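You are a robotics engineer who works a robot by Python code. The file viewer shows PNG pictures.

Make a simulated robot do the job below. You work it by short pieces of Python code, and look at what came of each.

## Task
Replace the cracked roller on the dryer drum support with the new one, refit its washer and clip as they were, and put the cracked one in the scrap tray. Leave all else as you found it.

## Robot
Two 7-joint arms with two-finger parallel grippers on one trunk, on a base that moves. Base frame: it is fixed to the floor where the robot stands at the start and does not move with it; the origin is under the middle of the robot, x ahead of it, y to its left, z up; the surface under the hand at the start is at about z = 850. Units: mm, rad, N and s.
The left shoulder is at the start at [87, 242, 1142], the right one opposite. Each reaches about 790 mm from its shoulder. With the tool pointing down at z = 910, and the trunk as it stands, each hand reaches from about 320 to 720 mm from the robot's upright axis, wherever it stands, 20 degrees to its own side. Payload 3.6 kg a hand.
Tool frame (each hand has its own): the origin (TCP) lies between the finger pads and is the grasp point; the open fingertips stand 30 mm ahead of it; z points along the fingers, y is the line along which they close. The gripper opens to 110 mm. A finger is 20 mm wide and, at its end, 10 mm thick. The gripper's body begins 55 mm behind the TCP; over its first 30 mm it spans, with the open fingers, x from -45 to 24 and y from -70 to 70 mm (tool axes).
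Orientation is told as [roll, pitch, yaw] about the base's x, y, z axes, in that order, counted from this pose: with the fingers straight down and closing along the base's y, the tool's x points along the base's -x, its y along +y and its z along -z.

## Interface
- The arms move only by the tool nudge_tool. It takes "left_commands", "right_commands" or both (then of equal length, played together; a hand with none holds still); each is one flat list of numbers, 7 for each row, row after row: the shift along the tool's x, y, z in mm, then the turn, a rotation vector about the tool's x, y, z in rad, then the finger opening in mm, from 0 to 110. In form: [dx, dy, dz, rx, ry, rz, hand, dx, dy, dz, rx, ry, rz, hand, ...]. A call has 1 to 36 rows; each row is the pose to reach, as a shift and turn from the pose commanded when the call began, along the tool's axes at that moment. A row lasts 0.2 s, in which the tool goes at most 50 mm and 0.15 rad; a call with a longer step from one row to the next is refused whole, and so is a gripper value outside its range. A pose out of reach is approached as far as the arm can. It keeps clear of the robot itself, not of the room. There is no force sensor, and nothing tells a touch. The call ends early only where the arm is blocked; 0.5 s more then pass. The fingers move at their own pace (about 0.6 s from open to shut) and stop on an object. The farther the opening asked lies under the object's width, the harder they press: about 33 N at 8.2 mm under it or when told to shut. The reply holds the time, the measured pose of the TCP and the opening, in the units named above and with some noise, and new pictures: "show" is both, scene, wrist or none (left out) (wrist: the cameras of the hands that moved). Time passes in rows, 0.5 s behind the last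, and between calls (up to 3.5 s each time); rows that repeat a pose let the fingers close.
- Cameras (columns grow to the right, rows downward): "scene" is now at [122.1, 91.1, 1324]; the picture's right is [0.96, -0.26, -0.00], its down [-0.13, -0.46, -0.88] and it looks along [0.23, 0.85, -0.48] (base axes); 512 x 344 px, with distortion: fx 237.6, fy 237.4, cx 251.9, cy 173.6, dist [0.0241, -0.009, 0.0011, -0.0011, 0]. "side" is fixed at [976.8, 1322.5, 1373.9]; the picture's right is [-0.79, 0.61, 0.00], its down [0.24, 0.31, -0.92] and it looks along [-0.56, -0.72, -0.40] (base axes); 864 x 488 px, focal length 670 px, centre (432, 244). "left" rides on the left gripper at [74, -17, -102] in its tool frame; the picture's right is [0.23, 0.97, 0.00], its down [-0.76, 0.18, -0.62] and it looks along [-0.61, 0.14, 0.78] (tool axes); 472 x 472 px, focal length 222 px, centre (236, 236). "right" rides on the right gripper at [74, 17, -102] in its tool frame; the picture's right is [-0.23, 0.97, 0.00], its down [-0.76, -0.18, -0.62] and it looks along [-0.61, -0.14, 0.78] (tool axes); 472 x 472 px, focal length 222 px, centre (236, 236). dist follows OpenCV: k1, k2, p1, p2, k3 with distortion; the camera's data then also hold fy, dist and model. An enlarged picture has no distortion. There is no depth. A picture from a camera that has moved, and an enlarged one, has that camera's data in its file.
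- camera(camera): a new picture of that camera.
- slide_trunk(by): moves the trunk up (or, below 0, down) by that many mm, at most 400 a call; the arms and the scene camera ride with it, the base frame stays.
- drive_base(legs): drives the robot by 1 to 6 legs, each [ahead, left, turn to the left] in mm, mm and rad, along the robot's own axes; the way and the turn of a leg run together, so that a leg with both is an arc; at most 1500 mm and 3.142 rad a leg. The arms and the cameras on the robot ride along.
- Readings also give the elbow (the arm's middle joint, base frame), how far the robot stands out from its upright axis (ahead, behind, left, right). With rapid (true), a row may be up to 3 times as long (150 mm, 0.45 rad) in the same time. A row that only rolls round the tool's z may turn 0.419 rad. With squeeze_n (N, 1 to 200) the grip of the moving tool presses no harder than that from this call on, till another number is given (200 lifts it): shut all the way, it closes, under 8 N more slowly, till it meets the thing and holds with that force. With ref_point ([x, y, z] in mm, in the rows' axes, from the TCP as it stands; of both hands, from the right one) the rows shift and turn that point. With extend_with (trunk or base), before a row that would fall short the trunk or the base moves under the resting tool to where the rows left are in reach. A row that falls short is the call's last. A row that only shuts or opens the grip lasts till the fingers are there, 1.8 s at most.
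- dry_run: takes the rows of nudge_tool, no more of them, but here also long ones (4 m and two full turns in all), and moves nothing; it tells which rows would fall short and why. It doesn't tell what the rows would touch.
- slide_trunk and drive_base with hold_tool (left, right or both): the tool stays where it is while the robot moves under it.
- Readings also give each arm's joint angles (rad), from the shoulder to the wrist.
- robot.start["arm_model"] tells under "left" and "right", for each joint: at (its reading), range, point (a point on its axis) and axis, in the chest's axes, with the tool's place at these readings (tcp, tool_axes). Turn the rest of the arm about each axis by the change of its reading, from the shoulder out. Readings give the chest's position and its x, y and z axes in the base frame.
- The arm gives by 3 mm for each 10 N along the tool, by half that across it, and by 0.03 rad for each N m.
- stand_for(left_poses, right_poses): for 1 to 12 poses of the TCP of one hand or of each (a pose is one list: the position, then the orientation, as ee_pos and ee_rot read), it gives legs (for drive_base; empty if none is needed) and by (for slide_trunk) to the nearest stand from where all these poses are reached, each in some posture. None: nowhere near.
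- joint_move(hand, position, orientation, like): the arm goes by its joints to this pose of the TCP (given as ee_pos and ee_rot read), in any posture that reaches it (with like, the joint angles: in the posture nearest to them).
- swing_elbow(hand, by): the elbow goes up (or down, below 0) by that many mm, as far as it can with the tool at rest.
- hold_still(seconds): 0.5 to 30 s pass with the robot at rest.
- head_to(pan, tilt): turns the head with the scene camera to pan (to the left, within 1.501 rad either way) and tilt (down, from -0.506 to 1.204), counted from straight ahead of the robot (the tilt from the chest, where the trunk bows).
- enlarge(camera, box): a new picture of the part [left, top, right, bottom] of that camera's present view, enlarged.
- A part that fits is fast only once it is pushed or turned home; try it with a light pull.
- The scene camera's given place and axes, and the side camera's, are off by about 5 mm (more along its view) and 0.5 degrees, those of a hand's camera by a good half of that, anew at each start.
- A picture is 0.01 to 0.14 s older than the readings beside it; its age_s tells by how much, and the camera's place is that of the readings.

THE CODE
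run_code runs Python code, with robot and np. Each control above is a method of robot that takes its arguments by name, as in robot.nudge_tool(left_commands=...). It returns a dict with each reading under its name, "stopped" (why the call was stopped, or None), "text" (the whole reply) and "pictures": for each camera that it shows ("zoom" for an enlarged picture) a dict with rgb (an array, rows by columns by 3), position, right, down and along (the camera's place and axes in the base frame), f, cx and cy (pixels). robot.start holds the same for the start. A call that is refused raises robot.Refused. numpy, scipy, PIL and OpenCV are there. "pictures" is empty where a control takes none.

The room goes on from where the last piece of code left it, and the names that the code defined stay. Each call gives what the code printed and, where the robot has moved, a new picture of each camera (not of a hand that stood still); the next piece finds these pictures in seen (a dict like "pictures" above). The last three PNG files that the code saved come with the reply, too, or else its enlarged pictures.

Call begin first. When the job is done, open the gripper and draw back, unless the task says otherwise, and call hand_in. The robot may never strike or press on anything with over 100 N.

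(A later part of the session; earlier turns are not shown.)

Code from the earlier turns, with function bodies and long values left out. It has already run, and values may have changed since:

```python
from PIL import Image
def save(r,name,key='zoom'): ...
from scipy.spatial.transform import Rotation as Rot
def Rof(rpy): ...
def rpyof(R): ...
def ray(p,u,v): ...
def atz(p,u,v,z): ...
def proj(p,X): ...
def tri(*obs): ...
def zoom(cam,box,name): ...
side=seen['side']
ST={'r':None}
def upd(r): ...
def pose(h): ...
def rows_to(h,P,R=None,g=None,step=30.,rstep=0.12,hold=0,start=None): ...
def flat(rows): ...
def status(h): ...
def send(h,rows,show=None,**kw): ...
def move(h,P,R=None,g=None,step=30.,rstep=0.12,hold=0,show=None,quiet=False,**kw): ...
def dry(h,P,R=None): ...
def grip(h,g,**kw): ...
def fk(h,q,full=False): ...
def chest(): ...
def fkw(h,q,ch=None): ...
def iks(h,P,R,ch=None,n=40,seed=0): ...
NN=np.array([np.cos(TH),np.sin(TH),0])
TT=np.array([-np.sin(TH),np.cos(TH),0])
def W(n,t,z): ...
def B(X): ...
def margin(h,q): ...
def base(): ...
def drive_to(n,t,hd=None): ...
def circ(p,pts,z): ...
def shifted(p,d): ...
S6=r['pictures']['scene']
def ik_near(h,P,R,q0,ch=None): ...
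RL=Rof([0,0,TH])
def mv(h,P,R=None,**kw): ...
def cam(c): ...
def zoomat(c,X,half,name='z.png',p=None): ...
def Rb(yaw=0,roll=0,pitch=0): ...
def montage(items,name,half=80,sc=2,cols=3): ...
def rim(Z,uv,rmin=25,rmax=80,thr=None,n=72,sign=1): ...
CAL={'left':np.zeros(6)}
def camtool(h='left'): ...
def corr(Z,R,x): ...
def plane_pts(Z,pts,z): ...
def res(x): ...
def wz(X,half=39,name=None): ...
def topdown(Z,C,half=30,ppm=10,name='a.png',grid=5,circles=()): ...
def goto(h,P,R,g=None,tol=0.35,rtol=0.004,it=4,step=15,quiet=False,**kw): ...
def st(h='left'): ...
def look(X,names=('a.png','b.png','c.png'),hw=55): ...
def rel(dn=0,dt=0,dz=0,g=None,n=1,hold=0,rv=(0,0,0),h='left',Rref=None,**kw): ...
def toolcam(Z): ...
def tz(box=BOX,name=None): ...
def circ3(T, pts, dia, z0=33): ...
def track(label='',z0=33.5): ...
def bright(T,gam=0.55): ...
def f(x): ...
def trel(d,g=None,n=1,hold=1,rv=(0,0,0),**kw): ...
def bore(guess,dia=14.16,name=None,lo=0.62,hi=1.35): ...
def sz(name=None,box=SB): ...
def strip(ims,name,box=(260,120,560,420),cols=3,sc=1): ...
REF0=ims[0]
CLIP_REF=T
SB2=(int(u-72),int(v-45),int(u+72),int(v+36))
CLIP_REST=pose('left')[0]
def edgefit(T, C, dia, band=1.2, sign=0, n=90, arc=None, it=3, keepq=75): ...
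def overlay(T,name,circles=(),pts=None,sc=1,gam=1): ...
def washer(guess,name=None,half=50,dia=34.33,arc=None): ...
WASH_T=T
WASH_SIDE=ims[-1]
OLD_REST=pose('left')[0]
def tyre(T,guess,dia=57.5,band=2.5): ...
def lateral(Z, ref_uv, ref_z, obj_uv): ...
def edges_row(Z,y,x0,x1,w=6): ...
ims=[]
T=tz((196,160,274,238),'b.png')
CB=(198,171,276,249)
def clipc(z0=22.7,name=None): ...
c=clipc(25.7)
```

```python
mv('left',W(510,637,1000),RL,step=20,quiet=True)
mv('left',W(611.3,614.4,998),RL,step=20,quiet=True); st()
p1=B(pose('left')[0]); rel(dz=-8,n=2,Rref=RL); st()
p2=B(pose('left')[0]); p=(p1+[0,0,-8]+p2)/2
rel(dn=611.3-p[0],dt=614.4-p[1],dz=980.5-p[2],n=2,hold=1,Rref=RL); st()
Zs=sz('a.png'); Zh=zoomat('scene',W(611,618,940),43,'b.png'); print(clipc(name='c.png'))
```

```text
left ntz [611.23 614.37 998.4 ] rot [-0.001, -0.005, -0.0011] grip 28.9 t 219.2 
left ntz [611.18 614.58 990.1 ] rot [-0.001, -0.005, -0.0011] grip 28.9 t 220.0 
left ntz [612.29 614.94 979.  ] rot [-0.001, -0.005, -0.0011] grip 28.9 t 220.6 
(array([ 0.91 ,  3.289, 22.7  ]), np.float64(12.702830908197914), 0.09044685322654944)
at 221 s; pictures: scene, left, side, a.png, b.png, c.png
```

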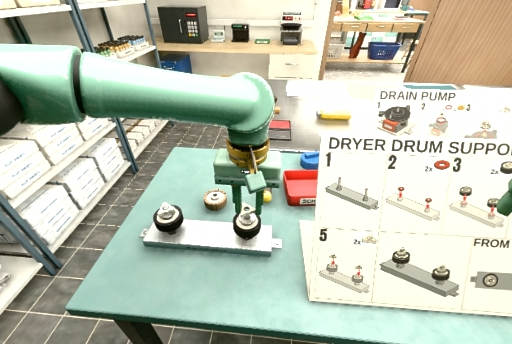

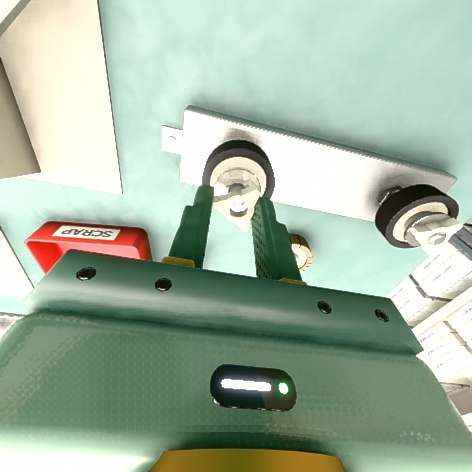

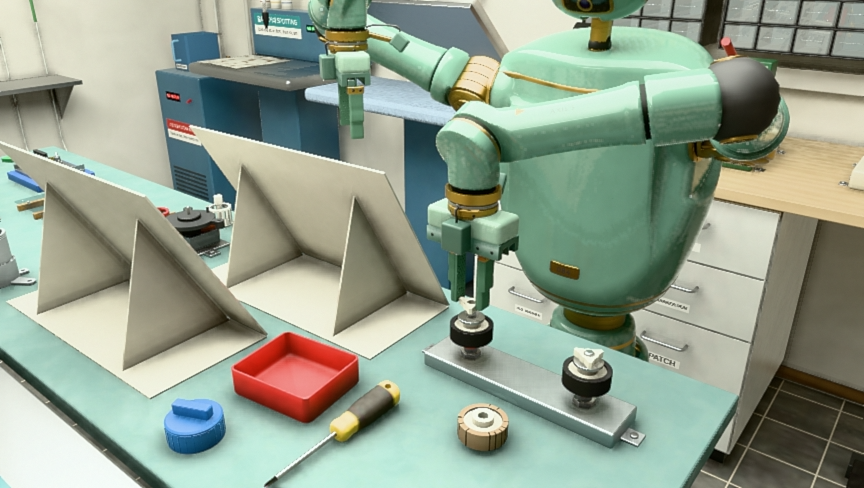

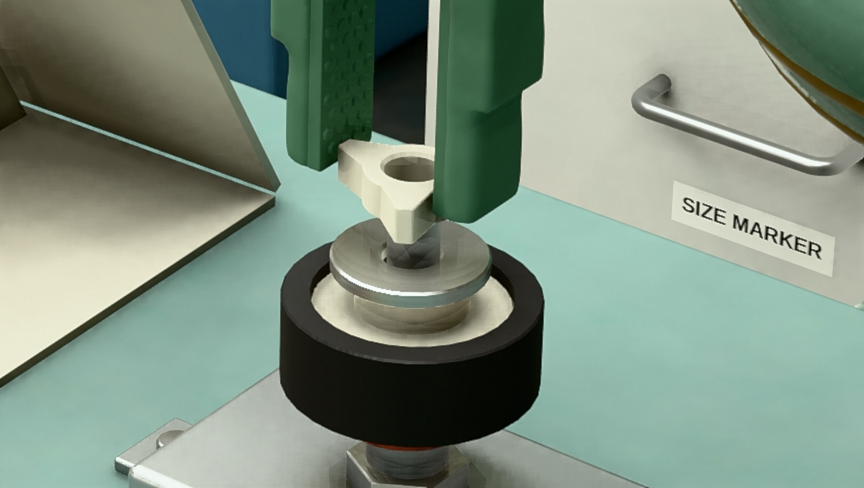

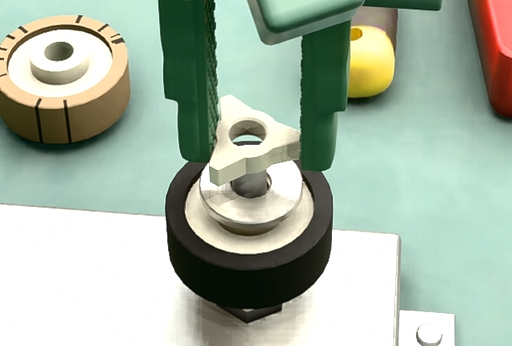

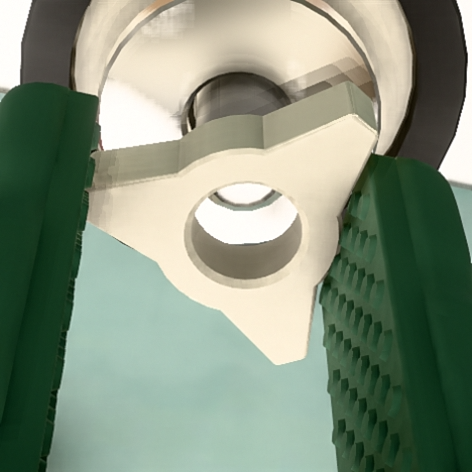

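```python
T=tz(CB)
# post's far silhouette in the seated reference (WASH_T, washer top at tool z 25.1) to get the feature's geometry
for zz in (14,16): print('ref far edge',zz,edgefit(WASH_T,[0.2,0.3,zz],11.4,band=1.2,arc=[(130,230)],sign=1)[:3], atz(WASH_T,240.5,315.5,zz))
for zz in (33,35,37): print('now',zz,atz(T,243.5,211,zz))
for zz in (34,36): print('now fit',zz,edgefit(T,[0,3.5,zz],11.4,band=1.6,arc=[(150,235)],sign=1)[:3])
print('side',edges_row(Zs,168,383,392,4),'head',edges_row(Zh,132,230,264,4),edges_row(Zh,184,234,267,4))
def crop(Z,box,sc,name):
    Image.fromarray(np.asarray(Z['rgb']).astype(np.uint8)).crop(box).resize(((box[2]-box[0])*sc,(box[3]-box[1])*sc),Image.BICUBIC).save(name)
crop(Zh,(200,90,310,240),5,'a.png'); crop(Zs,(330,130,490,290),4,'b.png'); crop(T,(170,150,330,310),4,'c.png')
```

```text
ref far edge 14 (array([ 0.145,  0.299, 14.   ]), np.float64(11.617408287227246), 0.03654989851712154) [-5.514  1.575 14.   ]
ref far edge 16 (array([-1.025,  0.548, 16.   ]), np.float64(11.9970036101944), 0.0366884773372429) [-6.885  1.858 16.   ]
now 33 [-2.505  3.899 33.   ]
now 35 [-3.646  4.177 35.   ]
now 37 [-4.786  4.455 37.   ]
now fit 34 (array([-6.661,  2.283, 34.   ]), np.float64(1.3395461629023844), 0.09966201190789625)
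now fit 36 (array([-0.086,  2.954, 36.   ]), np.float64(8.614776589428525), 0.06204526827916901)
side ([np.float64(384.17138944815764), np.float64(395.136115063392)], np.float64(389.65375225577486)) head ([np.float64(228.96034143514294), np.float64(265.79002580101155)], np.float64(247.37518361807724)) ([np.float64(230.74165269392358), np.float64(268.9173224223766)], np.float64(249.8294875581501))
at 221 s; pictures: a.png, b.png, c.png
```

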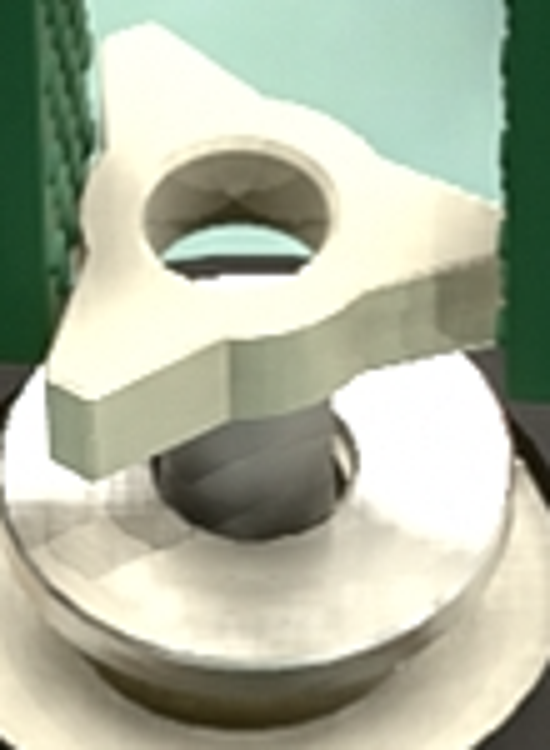

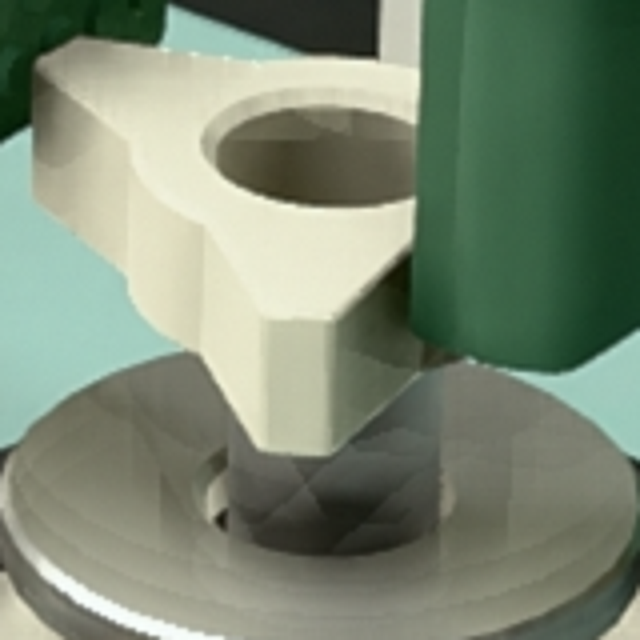

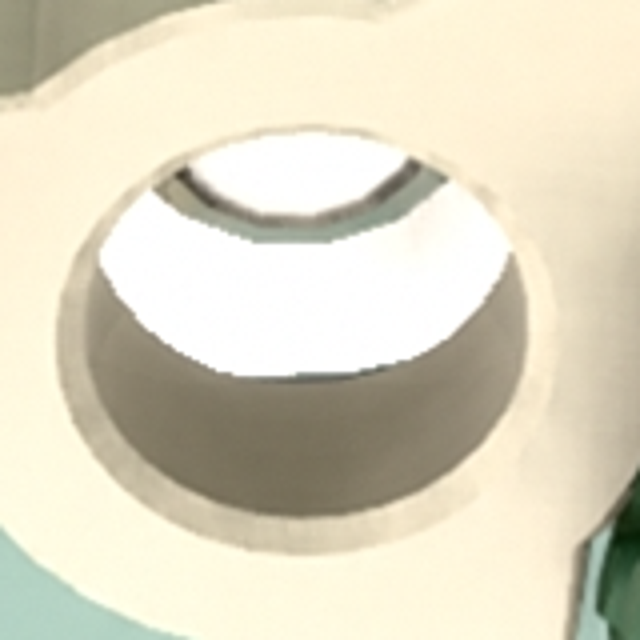

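```python
rel(dn=-2.2,dt=-0.6,dz=-0.5,hold=2,Rref=RL); st()
Zs=sz(); Zh=zoomat('scene',W(611,618,940),43,None); T=tz(CB)
crop(Zh,(200,90,310,240),5,'a.png'); crop(Zs,(330,130,490,290),4,'b.png'); crop(T,(170,150,330,310),4,'c.png')
print('side',edges_row(Zs,168,387,392,4),'head',edges_row(Zh,136,231,266,4))
```

```text
left ntz [610.18 615.13 978.9 ] rot [-0.001, -0.005, -0.0011] grip 28.9 t 221.3 
side ([np.float64(389.1259488019662), np.float64(389.1259488019662)], np.float64(389.1259488019662)) head ([np.float64(230.23207775208792), np.float64(266.01259678222146)], np.float64(248.1223372671547))
at 221 s; pictures: scene, side, a.png, b.png, c.png
```

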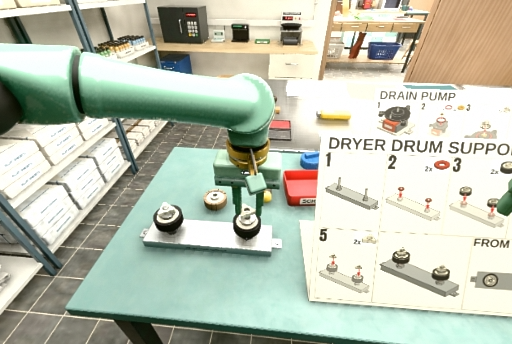

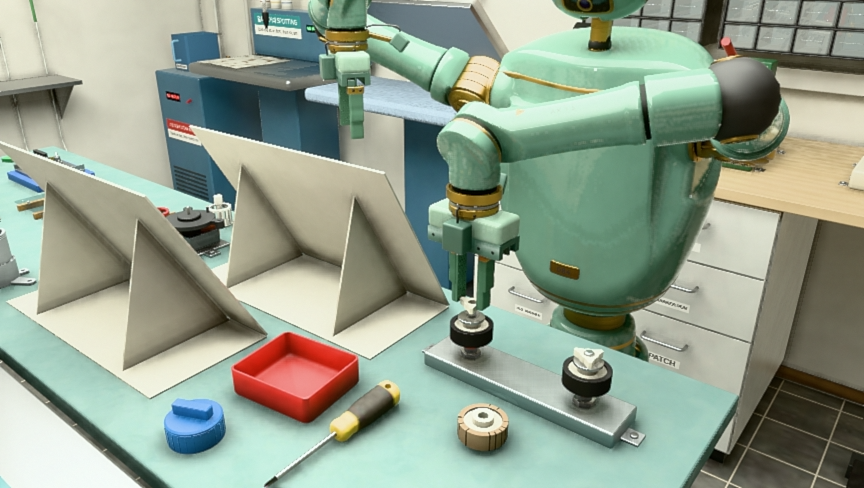

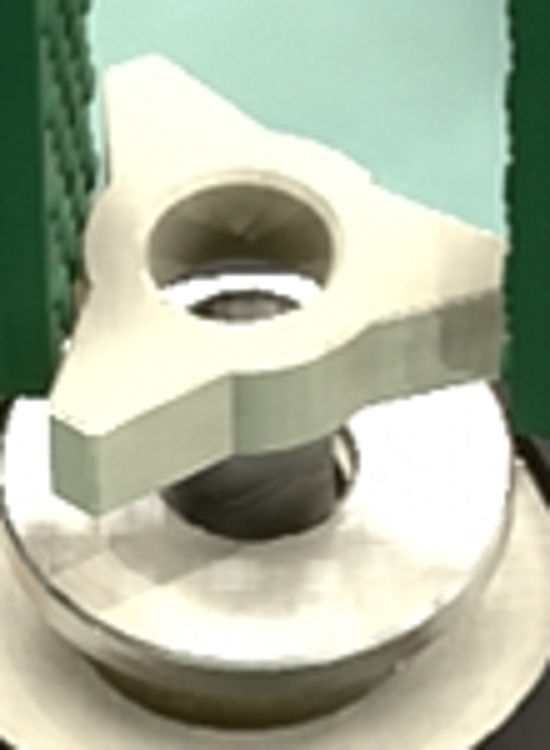

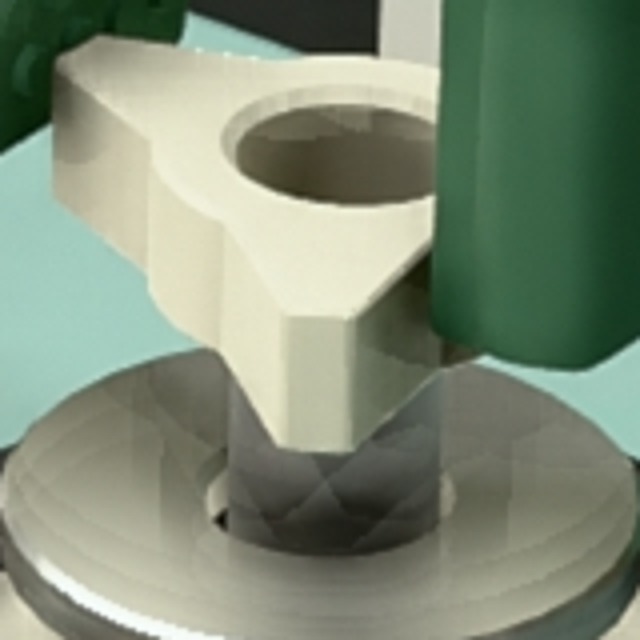

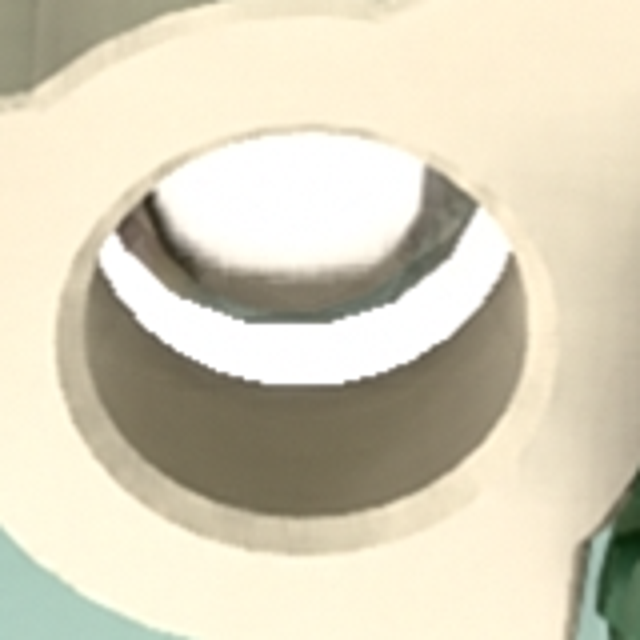

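```python
ims=[]
for dn,dt,dz in ((0.2,-0.15,4),(0,0,4),(0,0,3),(0,0,2)):
    rel(dn=dn,dt=dt,dz=-dz,n=2,hold=1,Rref=RL); st(); ims.append(sz())
strip(ims+[REF0],'a.png',box=(300,140,520,330),cols=3,sc=2); tz(CB,'b.png');
```

```text
left ntz [610.68 613.36 975.  ] rot [-0.001, -0.003, -0.0011] grip 28.9 t 222.2 
left ntz [610.43 614.04 971.5 ] rot [-0.001, -0.003, -0.0011] grip 28.9 t 222.8 
left ntz [610.27 613.77 969.2 ] rot [-0.001, -0.005, -0.0011] grip 28.9 t 223.6 
left ntz [610.4  612.61 966.1 ] rot [-0.001, -0.005, 0.0009] grip 28.9 t 224.5
at 225 s; pictures: scene, left, side, a.png, b.png
```

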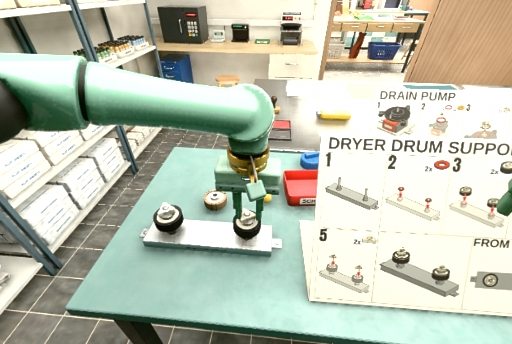

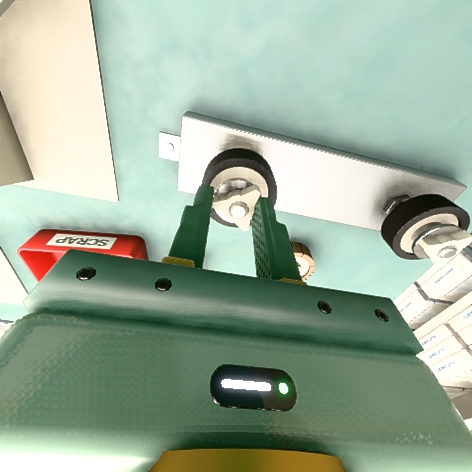

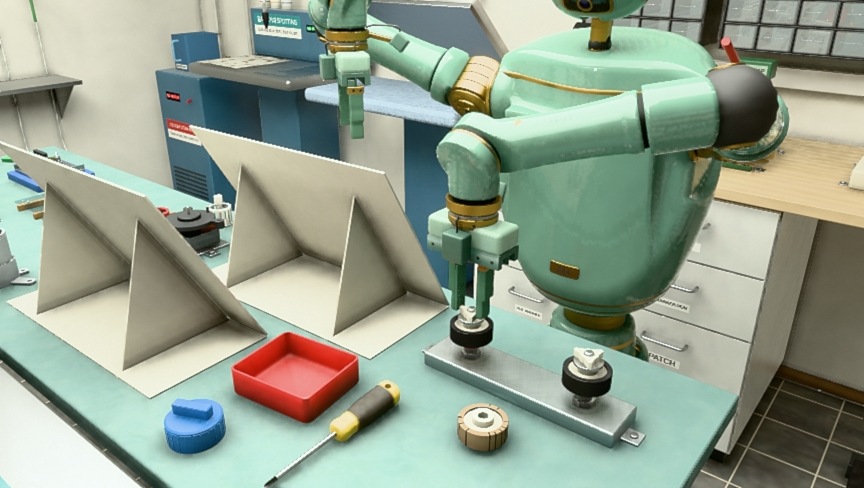

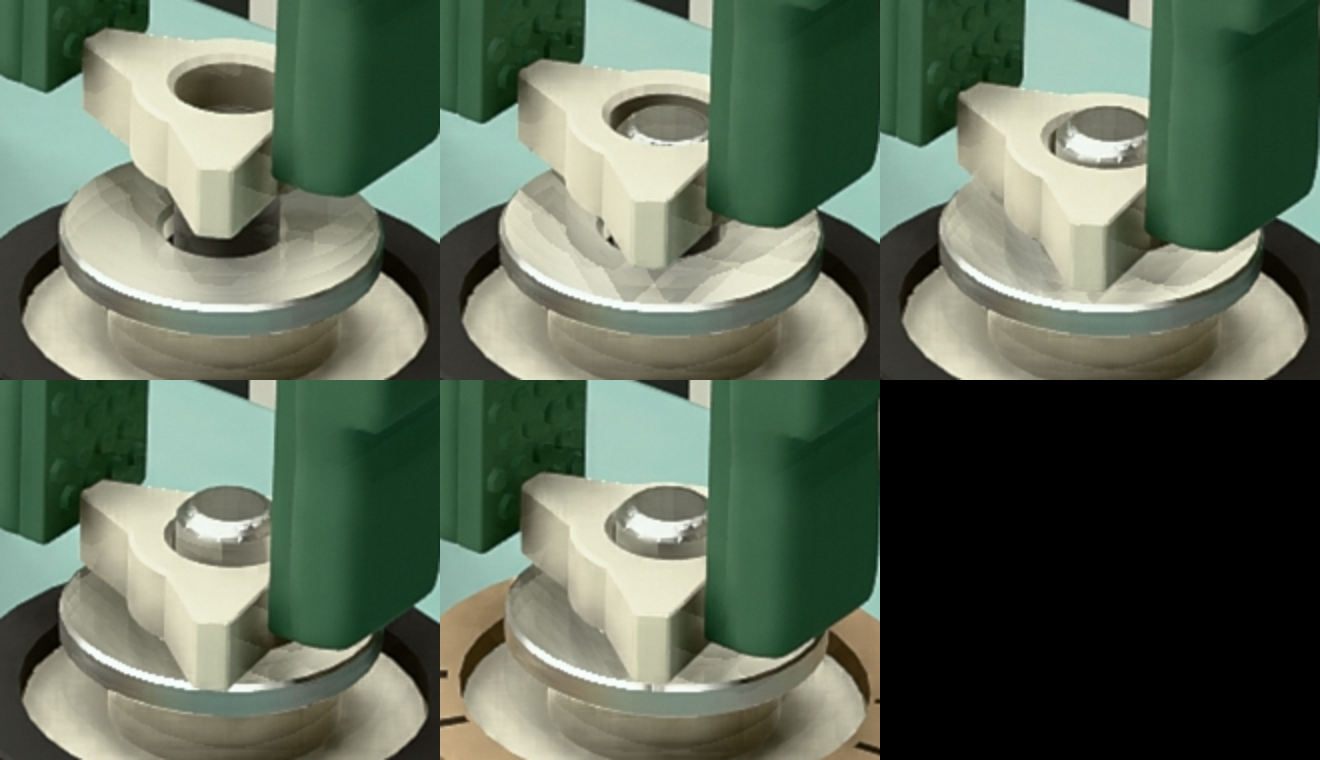

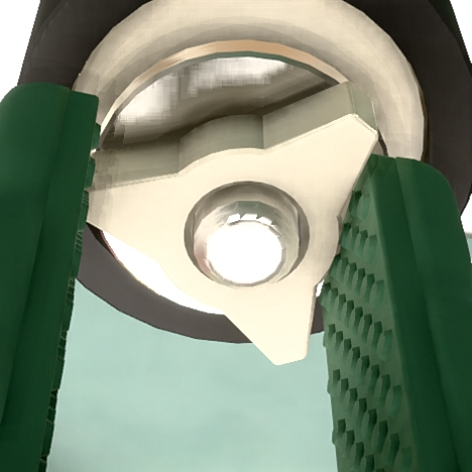

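```python
ims=[]
for dz,hold in ((-3,2),(-3,4),(6,2),(1.5,2),(1.0,2)):
    rel(dz=dz,n=2,hold=hold,Rref=RL); st(); ims.append(sz())
strip(ims+[REF0],'a.png',box=(300,140,520,330),cols=3,sc=2); tz(CB,'b.png');
```

```text
left ntz [610.38 612.51 966.5 ] rot [-0.001, -0.005, -0.0011] grip 28.9 t 225.4 
left ntz [610.28 612.53 966.4 ] rot [-0.001, -0.009, -0.0011] grip 28.9 t 226.7 
left ntz [610.   613.52 966.1 ] rot [-0.001, -0.007, -0.0011] grip 28.9 t 227.6 
left ntz [610.1 613.5 966.1] rot [-0.0, -0.005, -0.0001] grip 28.9 t 228.5 
left ntz [610.2  613.48 966.1 ] rot [0.001, -0.003, -0.0001] grip 28.9 t 229.4
at 229 s; pictures: scene, side, a.png, b.png
```

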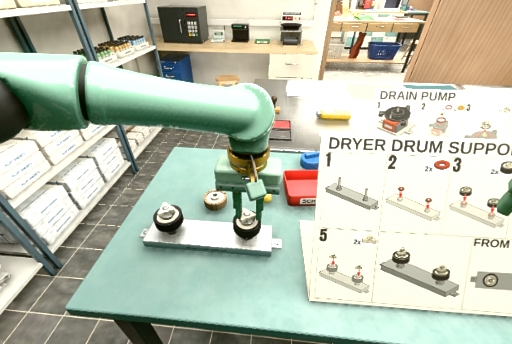

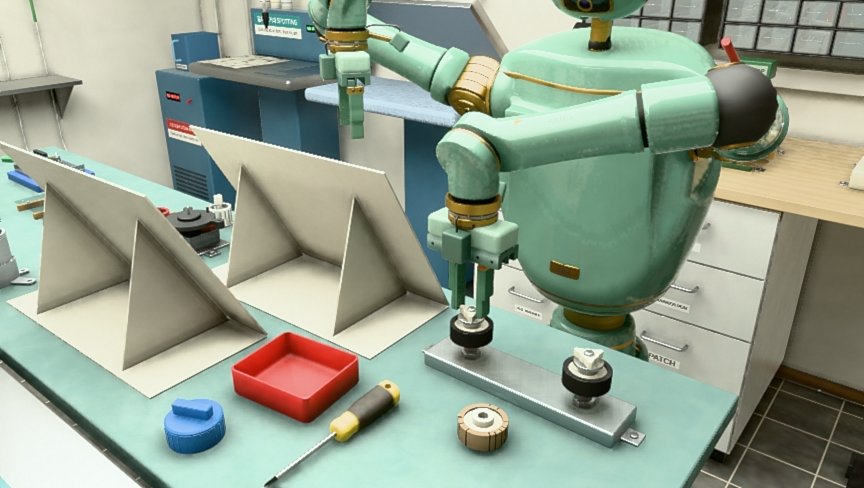

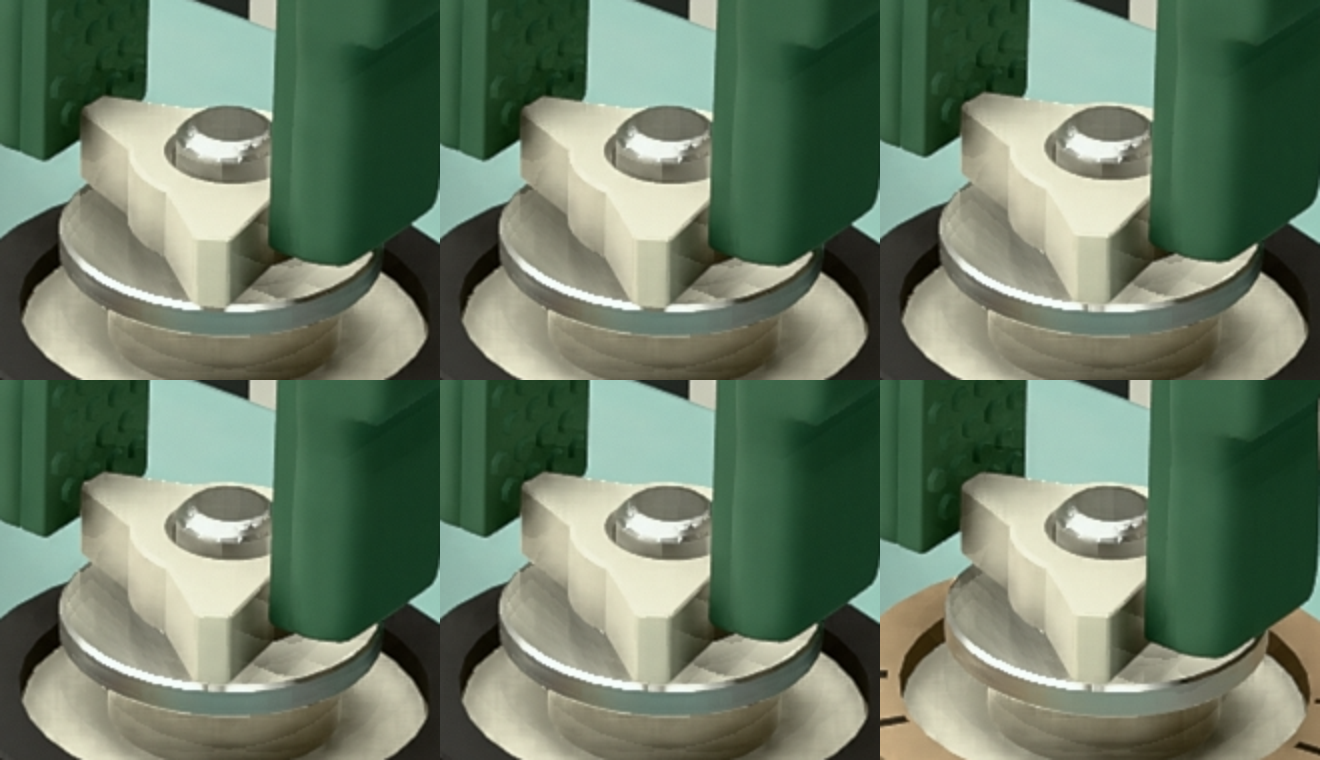

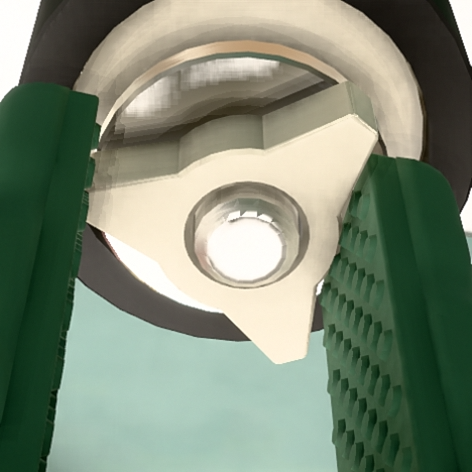

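```python
rel(dz=-2,hold=2,Rref=RL); st()
rel(g=44,hold=2); st()
rel(dz=45,n=5,Rref=RL); st()
sz('a.png',(400,285,544,367)); 
mv('left',OLD_REST+[0,0,115],RL,step=25,g=78,quiet=True)
mv('left',OLD_REST+[0,0,32],RL,step=20,quiet=True); st()
T=tz((171,130,301,260),'b.png')
zoomat('side',W(783,458,870),100,'c.png',p=side)
```

```text
left ntz [610.1 613.5 966.1] rot [0.001, -0.005, -0.0001] grip 28.9 t 230.1 
left ntz [610.15 613.28 965.6 ] rot [0.001, -0.005, -0.0001] grip 43.9 t 231.1 
left ntz [ 610.33  612.73 1012.5 ] rot [0.001, -0.005, -0.0001] grip 43.9 t 232.6 
left ntz [721.   714.91 926.5 ] rot [0.003, -0.002, -0.0011] grip 77.8 t 235.5
at 236 s; pictures: scene, left, side, a.png, b.png, c.png
```

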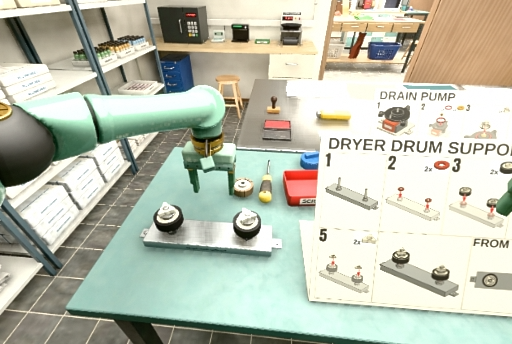

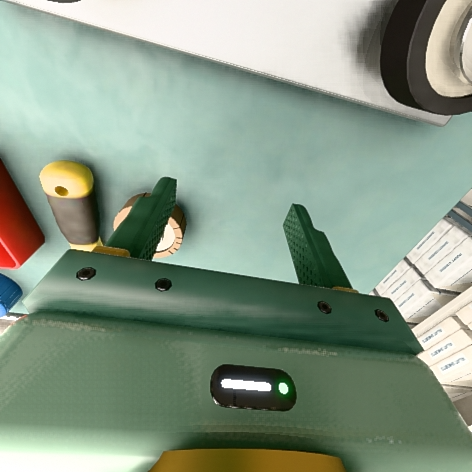

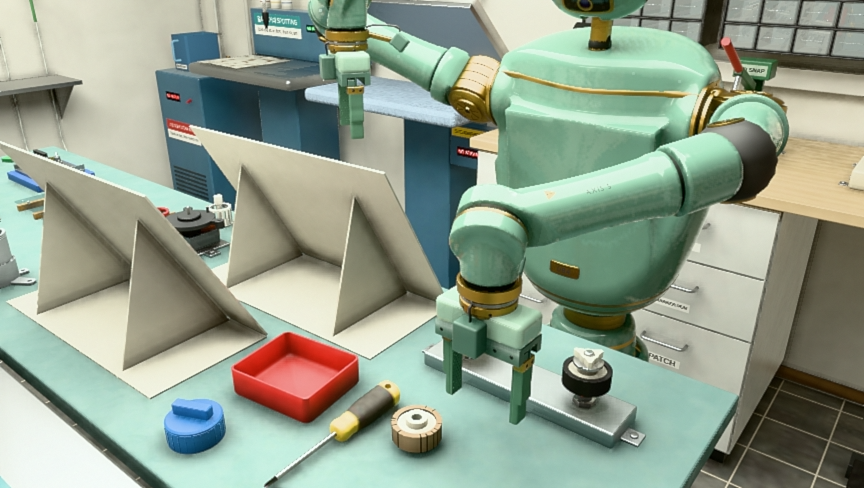

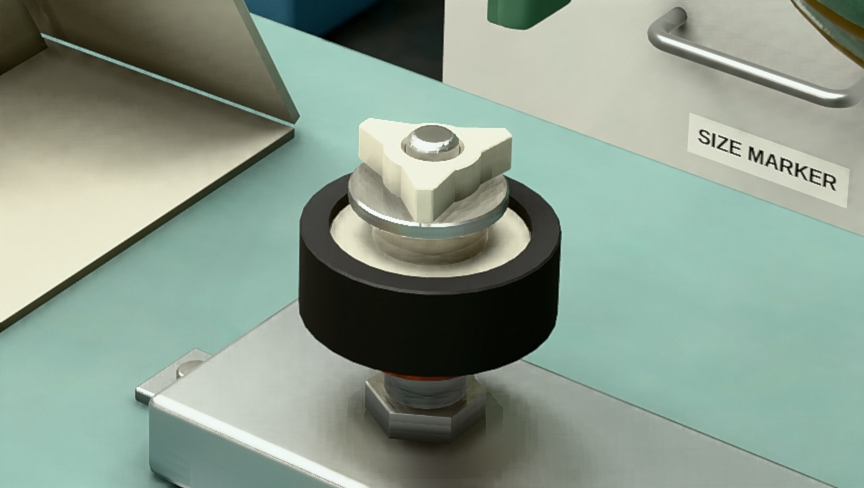

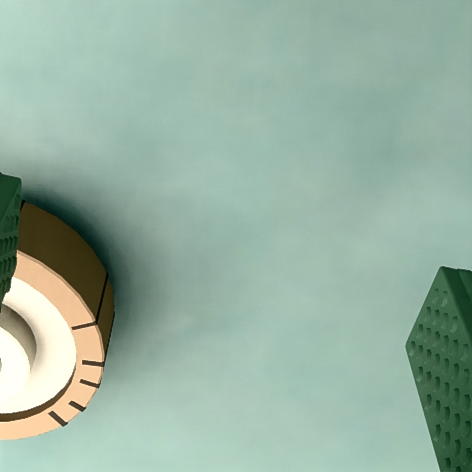

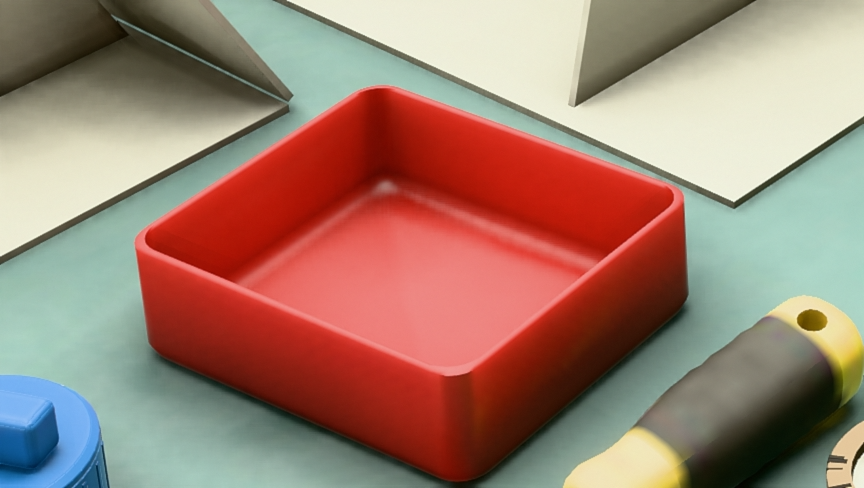

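```python
p=B(pose('left')[0]); mv('left',W(p[0],p[1],975),RL,step=15,quiet=True)
print(B(atz(side,417,416,885.5)))
mv('left',W(745,660,975),RL,step=15,quiet=True); st()
Zs=zoomat('side',W(755,630,870),110,'a.png',p=side)
Zh=zoomat('scene',W(755,620,870),60,'b.png')
Zl=wz(W(755,650,875),90,'c.png')
```

```text
[776.295 654.947 885.5  ]
left ntz [744.91 659.11 974.8 ] rot [-0.008, 0.007, -0.0001] grip 77.8 t 238.2
at 238 s; pictures: scene, left, side, a.png, b.png, c.png
```

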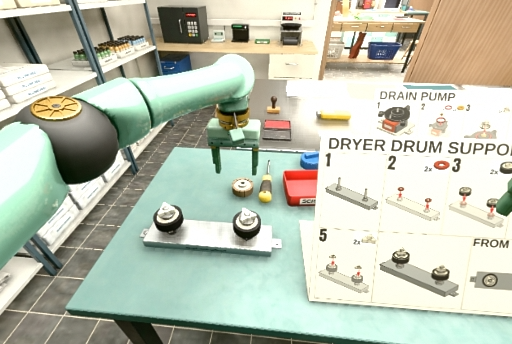

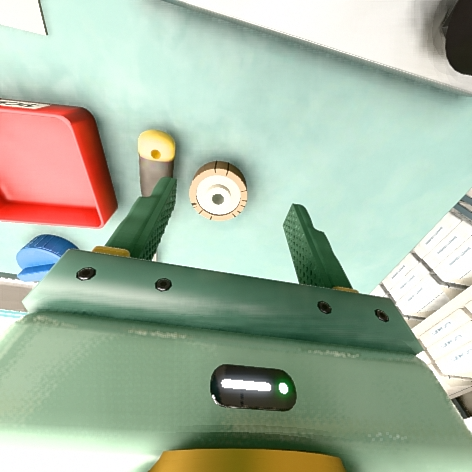

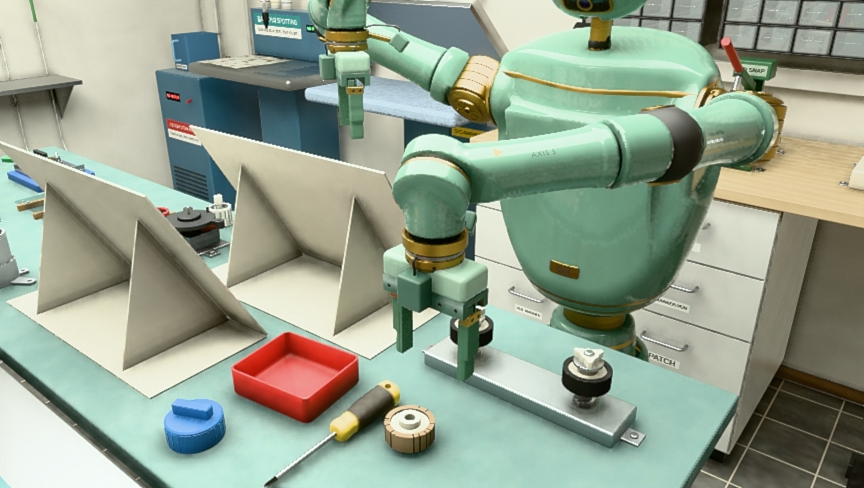

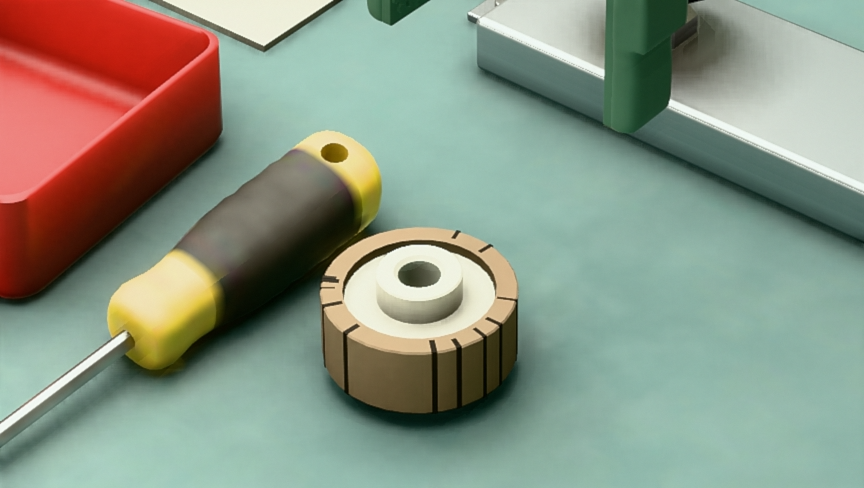

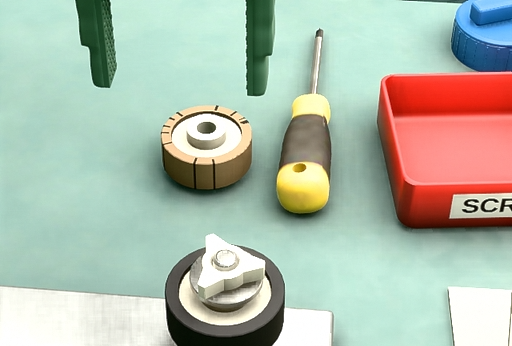

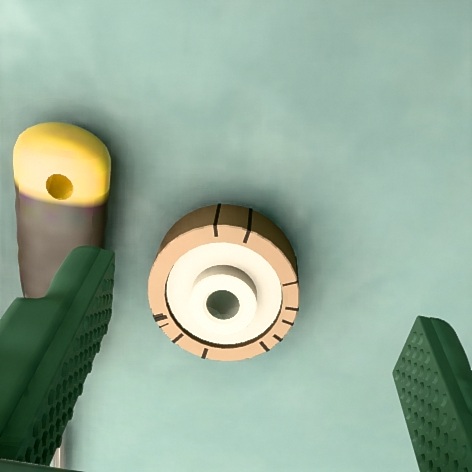

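```python
print(B(atz(Zl,223,303,885.5)),B(atz(Zs,419,274,885.5)),B(atz(Zh,206,127,885.5)))
upd(robot.hold_still(seconds=3))
Zs2=zoomat('side',W(755,630,870),110,None,p=side)
print('change',np.abs(np.asarray(Zs2['rgb'],float)-np.asarray(Zs['rgb'],float))[220:420,310:530].mean())
Zl=wz(W(775,645,875),90,'a.png')
Lf=corr(cam('left'),pose('left')[1],CAL['left'])
print('handle edge',B(atz(Zh,280,150,866)),B(atz(Zh,277,190,866)),B(atz(Lf,175,165,866)))
Zt=zoomat('side',W(783,458,870),100,None,p=side)
for uv in [(384,84),(690,190),(458,380),(133,242)]: print(B(atz(Zt,*uv,885)))
for uv in [(384,183),]: print('floor',B(atz(Zt,*uv,853)))
print('rim',tri((Zt,460,372),(Zh,383,76)),tri((Zt,683,190),(Zh,403,183)))
print('rim L',B(tri((Zt,460,372),(Zh,383,76))[0]),B(tri((Zt,683,190),(Zh,403,183))[0]))
S=cam('scene'); 
print('board corner',B(tri((side,385,173),(S,320,136))[0]),B(tri((side,385,173),(S6,301,153))[0]),B(tri((side,147,195),(S6,331,101))[0]))
print(ST['r']['left_joint angles'],B(np.array(ST['r']['left_elbow'])))
```

```text
[774.619 649.481 885.5  ] [783.213 649.771 885.5  ] [779.759 654.194 885.5  ]
change 0.9844015151515152
handle edge [784.657 606.31  866.   ] [746.229 605.21  866.   ] [759.412 602.189 866.   ]
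[745.036 393.211 885.   ]
[727.392 515.041 885.   ]
[835.731 532.107 885.   ]
[851.335 405.782 885.   ]
floor [752.743 398.22  853.   ]
rim (array([692.737, 718.404, 892.298]), [1.5088226554247601, 1.5088226554248898]) (array([595.607, 681.314, 891.48 ]), [4.001361092893872, 4.0013610928940055])
rim L [839.426 539.772 892.298] [736.368 526.021 891.48 ]
board corner [ 646.641  497.028 1111.911] [ 650.888  494.764 1118.1  ] [ 886.587  329.853 1123.185]
[1.908, 0.045, -1.843, 0.654, 2.457, -1.843, 1.162] [ 489.905  795.329 1171.5  ]
at 241 s; pictures: scene, side, a.png
```

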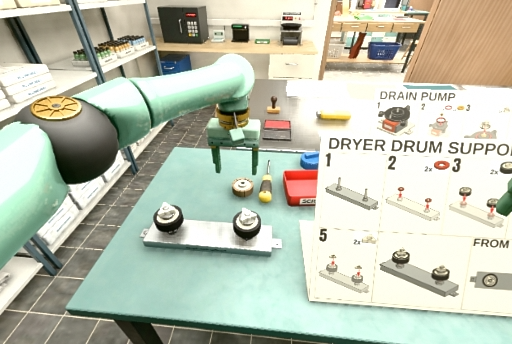

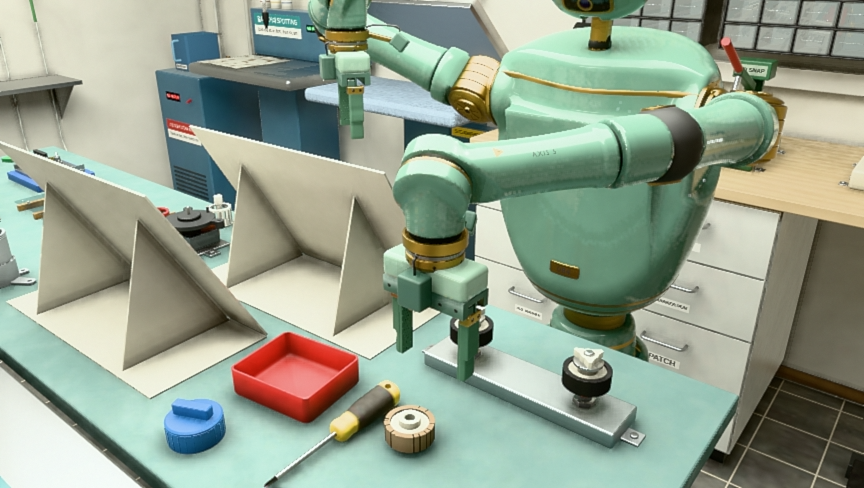

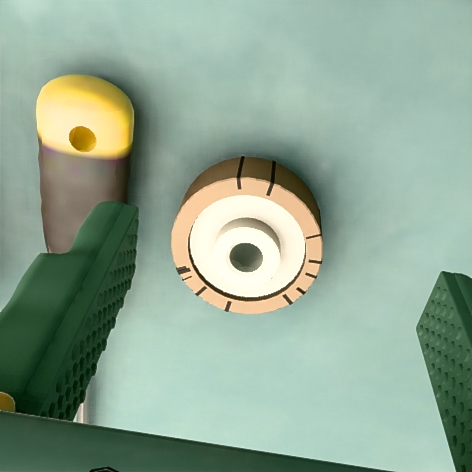

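```python
RT=Rb(np.radians(-60))@Rot.from_rotvec([0,-np.radians(25),0]).as_matrix()
print(B(RT[:,0]),B(RT[:,1]),B(RT[:,2]))
ss=np.linspace(0,1,30)
BOARD=np.array([W(497+153*s,t,850+268*s) for s in ss for t in np.linspace(497,100,40)]+[W(735+152*s,t,850+273*s) for s in ss for t in np.linspace(335,0,30)])
def clear(q,ch):
    P,R,pts=fkw('left',q,ch); o=[]
    for a,b in((pts[1],pts[3]),(pts[3],pts[4]),(pts[4],pts[5]),(pts[5],P)):
        L=a[None]+(b-a)[None]*ss[:,None]; o.append(np.linalg.norm(L[:,None]-BOARD[None],axis=2).min())
    return np.round(o)
c,C=chest(); q0=np.array(ST['r']['left_joint angles'])
for dn,dt in((0,0),(55,-10),(55,20),(75,0)):
    ch=(c+NN*dn+TT*dt,C); print('shift',dn,dt)
    for P in (W(776,650,892),W(776,650,970),W(790,475,970),W(790,475,896)):
        q,e=ik_near('left',P,RT,q0,ch); print('  ',B(P),np.round(q,2),round(e,1),round(margin('left',q),2),clear(q,ch))
```

```text
[-0.453  0.785 -0.423] [0.866 0.5   0.   ] [ 0.211 -0.366 -0.906]
shift 0 0
   [776. 650. 892.] [ 1.43  0.19 -1.02  0.86  1.68 -1.56 -0.07] 0.0 0.6 [367. 323. 245. 243.]
   [776. 650. 970.] [ 1.56  0.21 -1.02  0.91  1.81 -1.72  0.06] 0.0 0.61 [376. 329. 240. 224.]
   [790. 475. 970.] [ 1.76 -0.35 -1.37  0.19  1.99 -1.4  -0.15] 23.3 0.06 [249. 181.  91.  95.]
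   [790. 475. 896.] [ 1.63 -0.34 -1.4   0.19  1.91 -1.26 -0.23] 26.5 0.06 [238. 172.  97. 106.]
shift 55 -10
   [776. 650. 892.] [ 1.36  0.4  -1.1   1.29  1.71 -1.58  0.17] 0.0 0.8 [404. 355. 245. 243.]
   [776. 650. 970.] [ 1.52  0.42 -1.13  1.32  1.88 -1.7   0.28] 0.0 0.82 [411. 360. 240. 224.]
   [790. 475. 970.] [ 1.65 -0.1  -1.25  0.79  1.79 -1.54  0.25] 0.0 0.3 [260. 194. 108. 112.]
   [790. 475. 896.] [ 1.53 -0.11 -1.27  0.75  1.68 -1.4   0.15] 0.0 0.29 [251. 190. 117. 121.]
shift 55 20
   [776. 650. 892.] [ 1.38  0.34 -1.13  1.26  1.69 -1.56  0.21] 0.0 0.74 [415. 361. 245. 243.]
   [776. 650. 970.] [ 1.54  0.35 -1.15  1.29  1.85 -1.68  0.31] 0.0 0.75 [422. 365. 240. 224.]
   [790. 475. 970.] [ 1.68 -0.23 -1.26  0.61  1.8  -1.5   0.18] 0.0 0.17 [257. 190. 107. 112.]
   [790. 475. 896.] [ 1.56 -0.25 -1.29  0.55  1.69 -1.36  0.08] 0.0 0.15 [245. 184. 115. 121.]
shift 75 0
   [776. 650. 892.] [ 1.36  0.43 -1.14  1.4   1.71 -1.56  0.26] 0.0 0.84 [415. 367. 245. 243.]
   [776. 650. 970.] [ 1.53  0.45 -1.17  1.43  1.88 -1.67  0.36] 0.0 0.85 [421. 371. 240. 224.]
   [790. 475. 970.] [ 1.64 -0.07 -1.28  0.93  1.79 -1.54  0.35] 0.0 0.33 [273. 205. 111. 112.]
   [790. 475. 896.] [ 1.51 -0.08 -1.31  0.89  1.66 -1.41  0.27] 0.0 0.33 [267. 204. 120. 121.]
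at 241 s; pictures: none, as the robot has not moved
```

```python
p,R=pose('right'); dry('right',p+[0,0,60]); mv('right',p+[0,0,60],R,step=20)
mv('left',W(715,690,1000),RT,step=20,rstep=0.1,quiet=True); st()
b=B(np.r_[base()[:2],0]); print(b)
r=drive_to(145,562,hd=base()[2])
RC=W(775.5,649.5,880)
mv('left',W(775.5,649.5,950),RT,step=20,g=74,quiet=True); st()
Zl=wz(RC,80,'a.png'); print(B(atz(Zl,*proj(Zl,RC),880)))
```

```text
every row is in reach
right [401.5, 370.2, 1189.0] [-0.008, -0.001, -0.364] grip 85.4 t 242.3 stopped None
left ntz [ 714.48  690.35 1002.1 ] rot [0.003, -0.437, -1.0481] grip 77.8 t 245.1 
[ 87.434 566.788   0.   ]
time_s: 246.8
left_ee_pos: [595.5, 844.6, 1002.5]
left_ee_rot: [0.0, -0.435, -0.814]
left_grip_width: 77.8
left_joint angles: [1.854, 0.557, -1.578, 1.377, 2.142, -1.417, 0.161]
left_elbow: [282.8, 1037.3, 1154.7]
right_ee_pos: [458.3, 378.7, 1190.8]
right_ee_rot: [-0.008, -0.002, -0.364]
right_grip_width: 85.4
right_joint angles: [2.754, 1.033, -1.937, 1.934, -1.84, 2.386, -2.538]
right_elbow: [321.1, 143.4, 1281.2]
trunk travel left (down, up): [-251.0, 512.0]
robot x, y, heading: [12.5, 579.3, 0.233]
stands out: [680.0, 317.0, 448.0, 569.0]
chest position: [82.6, 595.1, 1137.7]
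chest axes: [[0.9533, 0.2301, -0.1958], [-0.2346, 0.9721, 0.0002], [0.1904, 0.0458, 0.9806]]
head pan, tilt: [0.099, 0.649]
left ntz [775.4  651.18 949.8 ] rot [0.0, -0.434, -1.0441] grip 73.7 t 248.1 
[775.521 649.485 880.   ]
at 248 s; pictures: scene, right, left, side, a.png
```

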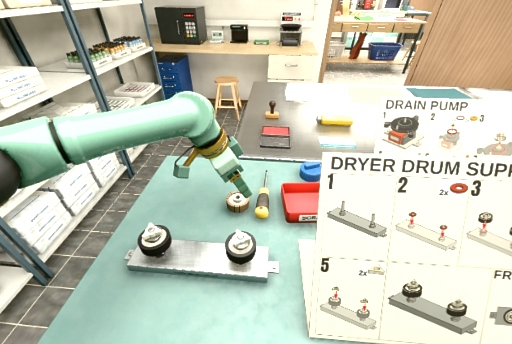

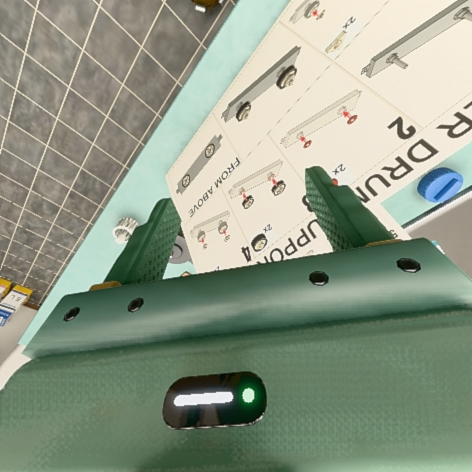

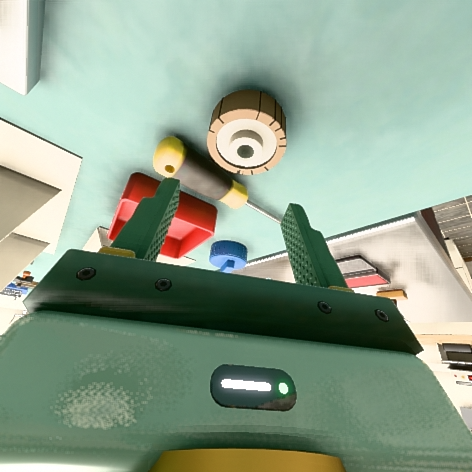

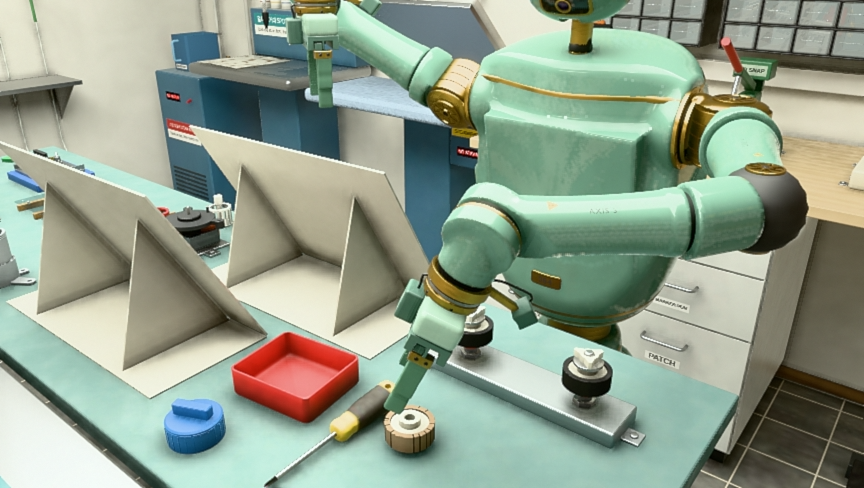

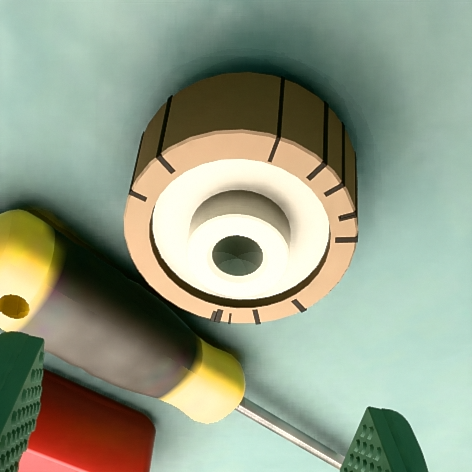

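```python
c1=atz(Zl,237,255,884); c2,d=circ(Zl,[(124,222),(240,131),(358,232),(238,323)],879); print(B(c1),B(np.r_[c2,879]),d)
GP=np.r_[(c1[:2]+c2)/2,871.]
PG=GP-RT@[0,0,19]; print(B(PG))
mv('left',PG+[0,0,40],RT,step=12,quiet=True); st()
mv('left',PG,RT,step=8,quiet=True); st()
zoomat('side',GP,80,'a.png',p=side); zoomat('scene',GP,50,'b.png'); tz((160,130,310,280),'c.png');
```

```text
[775.694 651.204 884.   ] [776.027 651.175 879.   ] 57.97246557401412
[771.846 658.144 888.22 ]
left ntz [770.49 655.63 929.3 ] rot [0.001, -0.438, -1.0461] grip 73.7 t 248.9 
left ntz [771.32 659.14 886.4 ] rot [-0.002, -0.435, -1.0511] grip 73.7 t 250.6
at 251 s; pictures: scene, left, side, a.png, b.png, c.png
```

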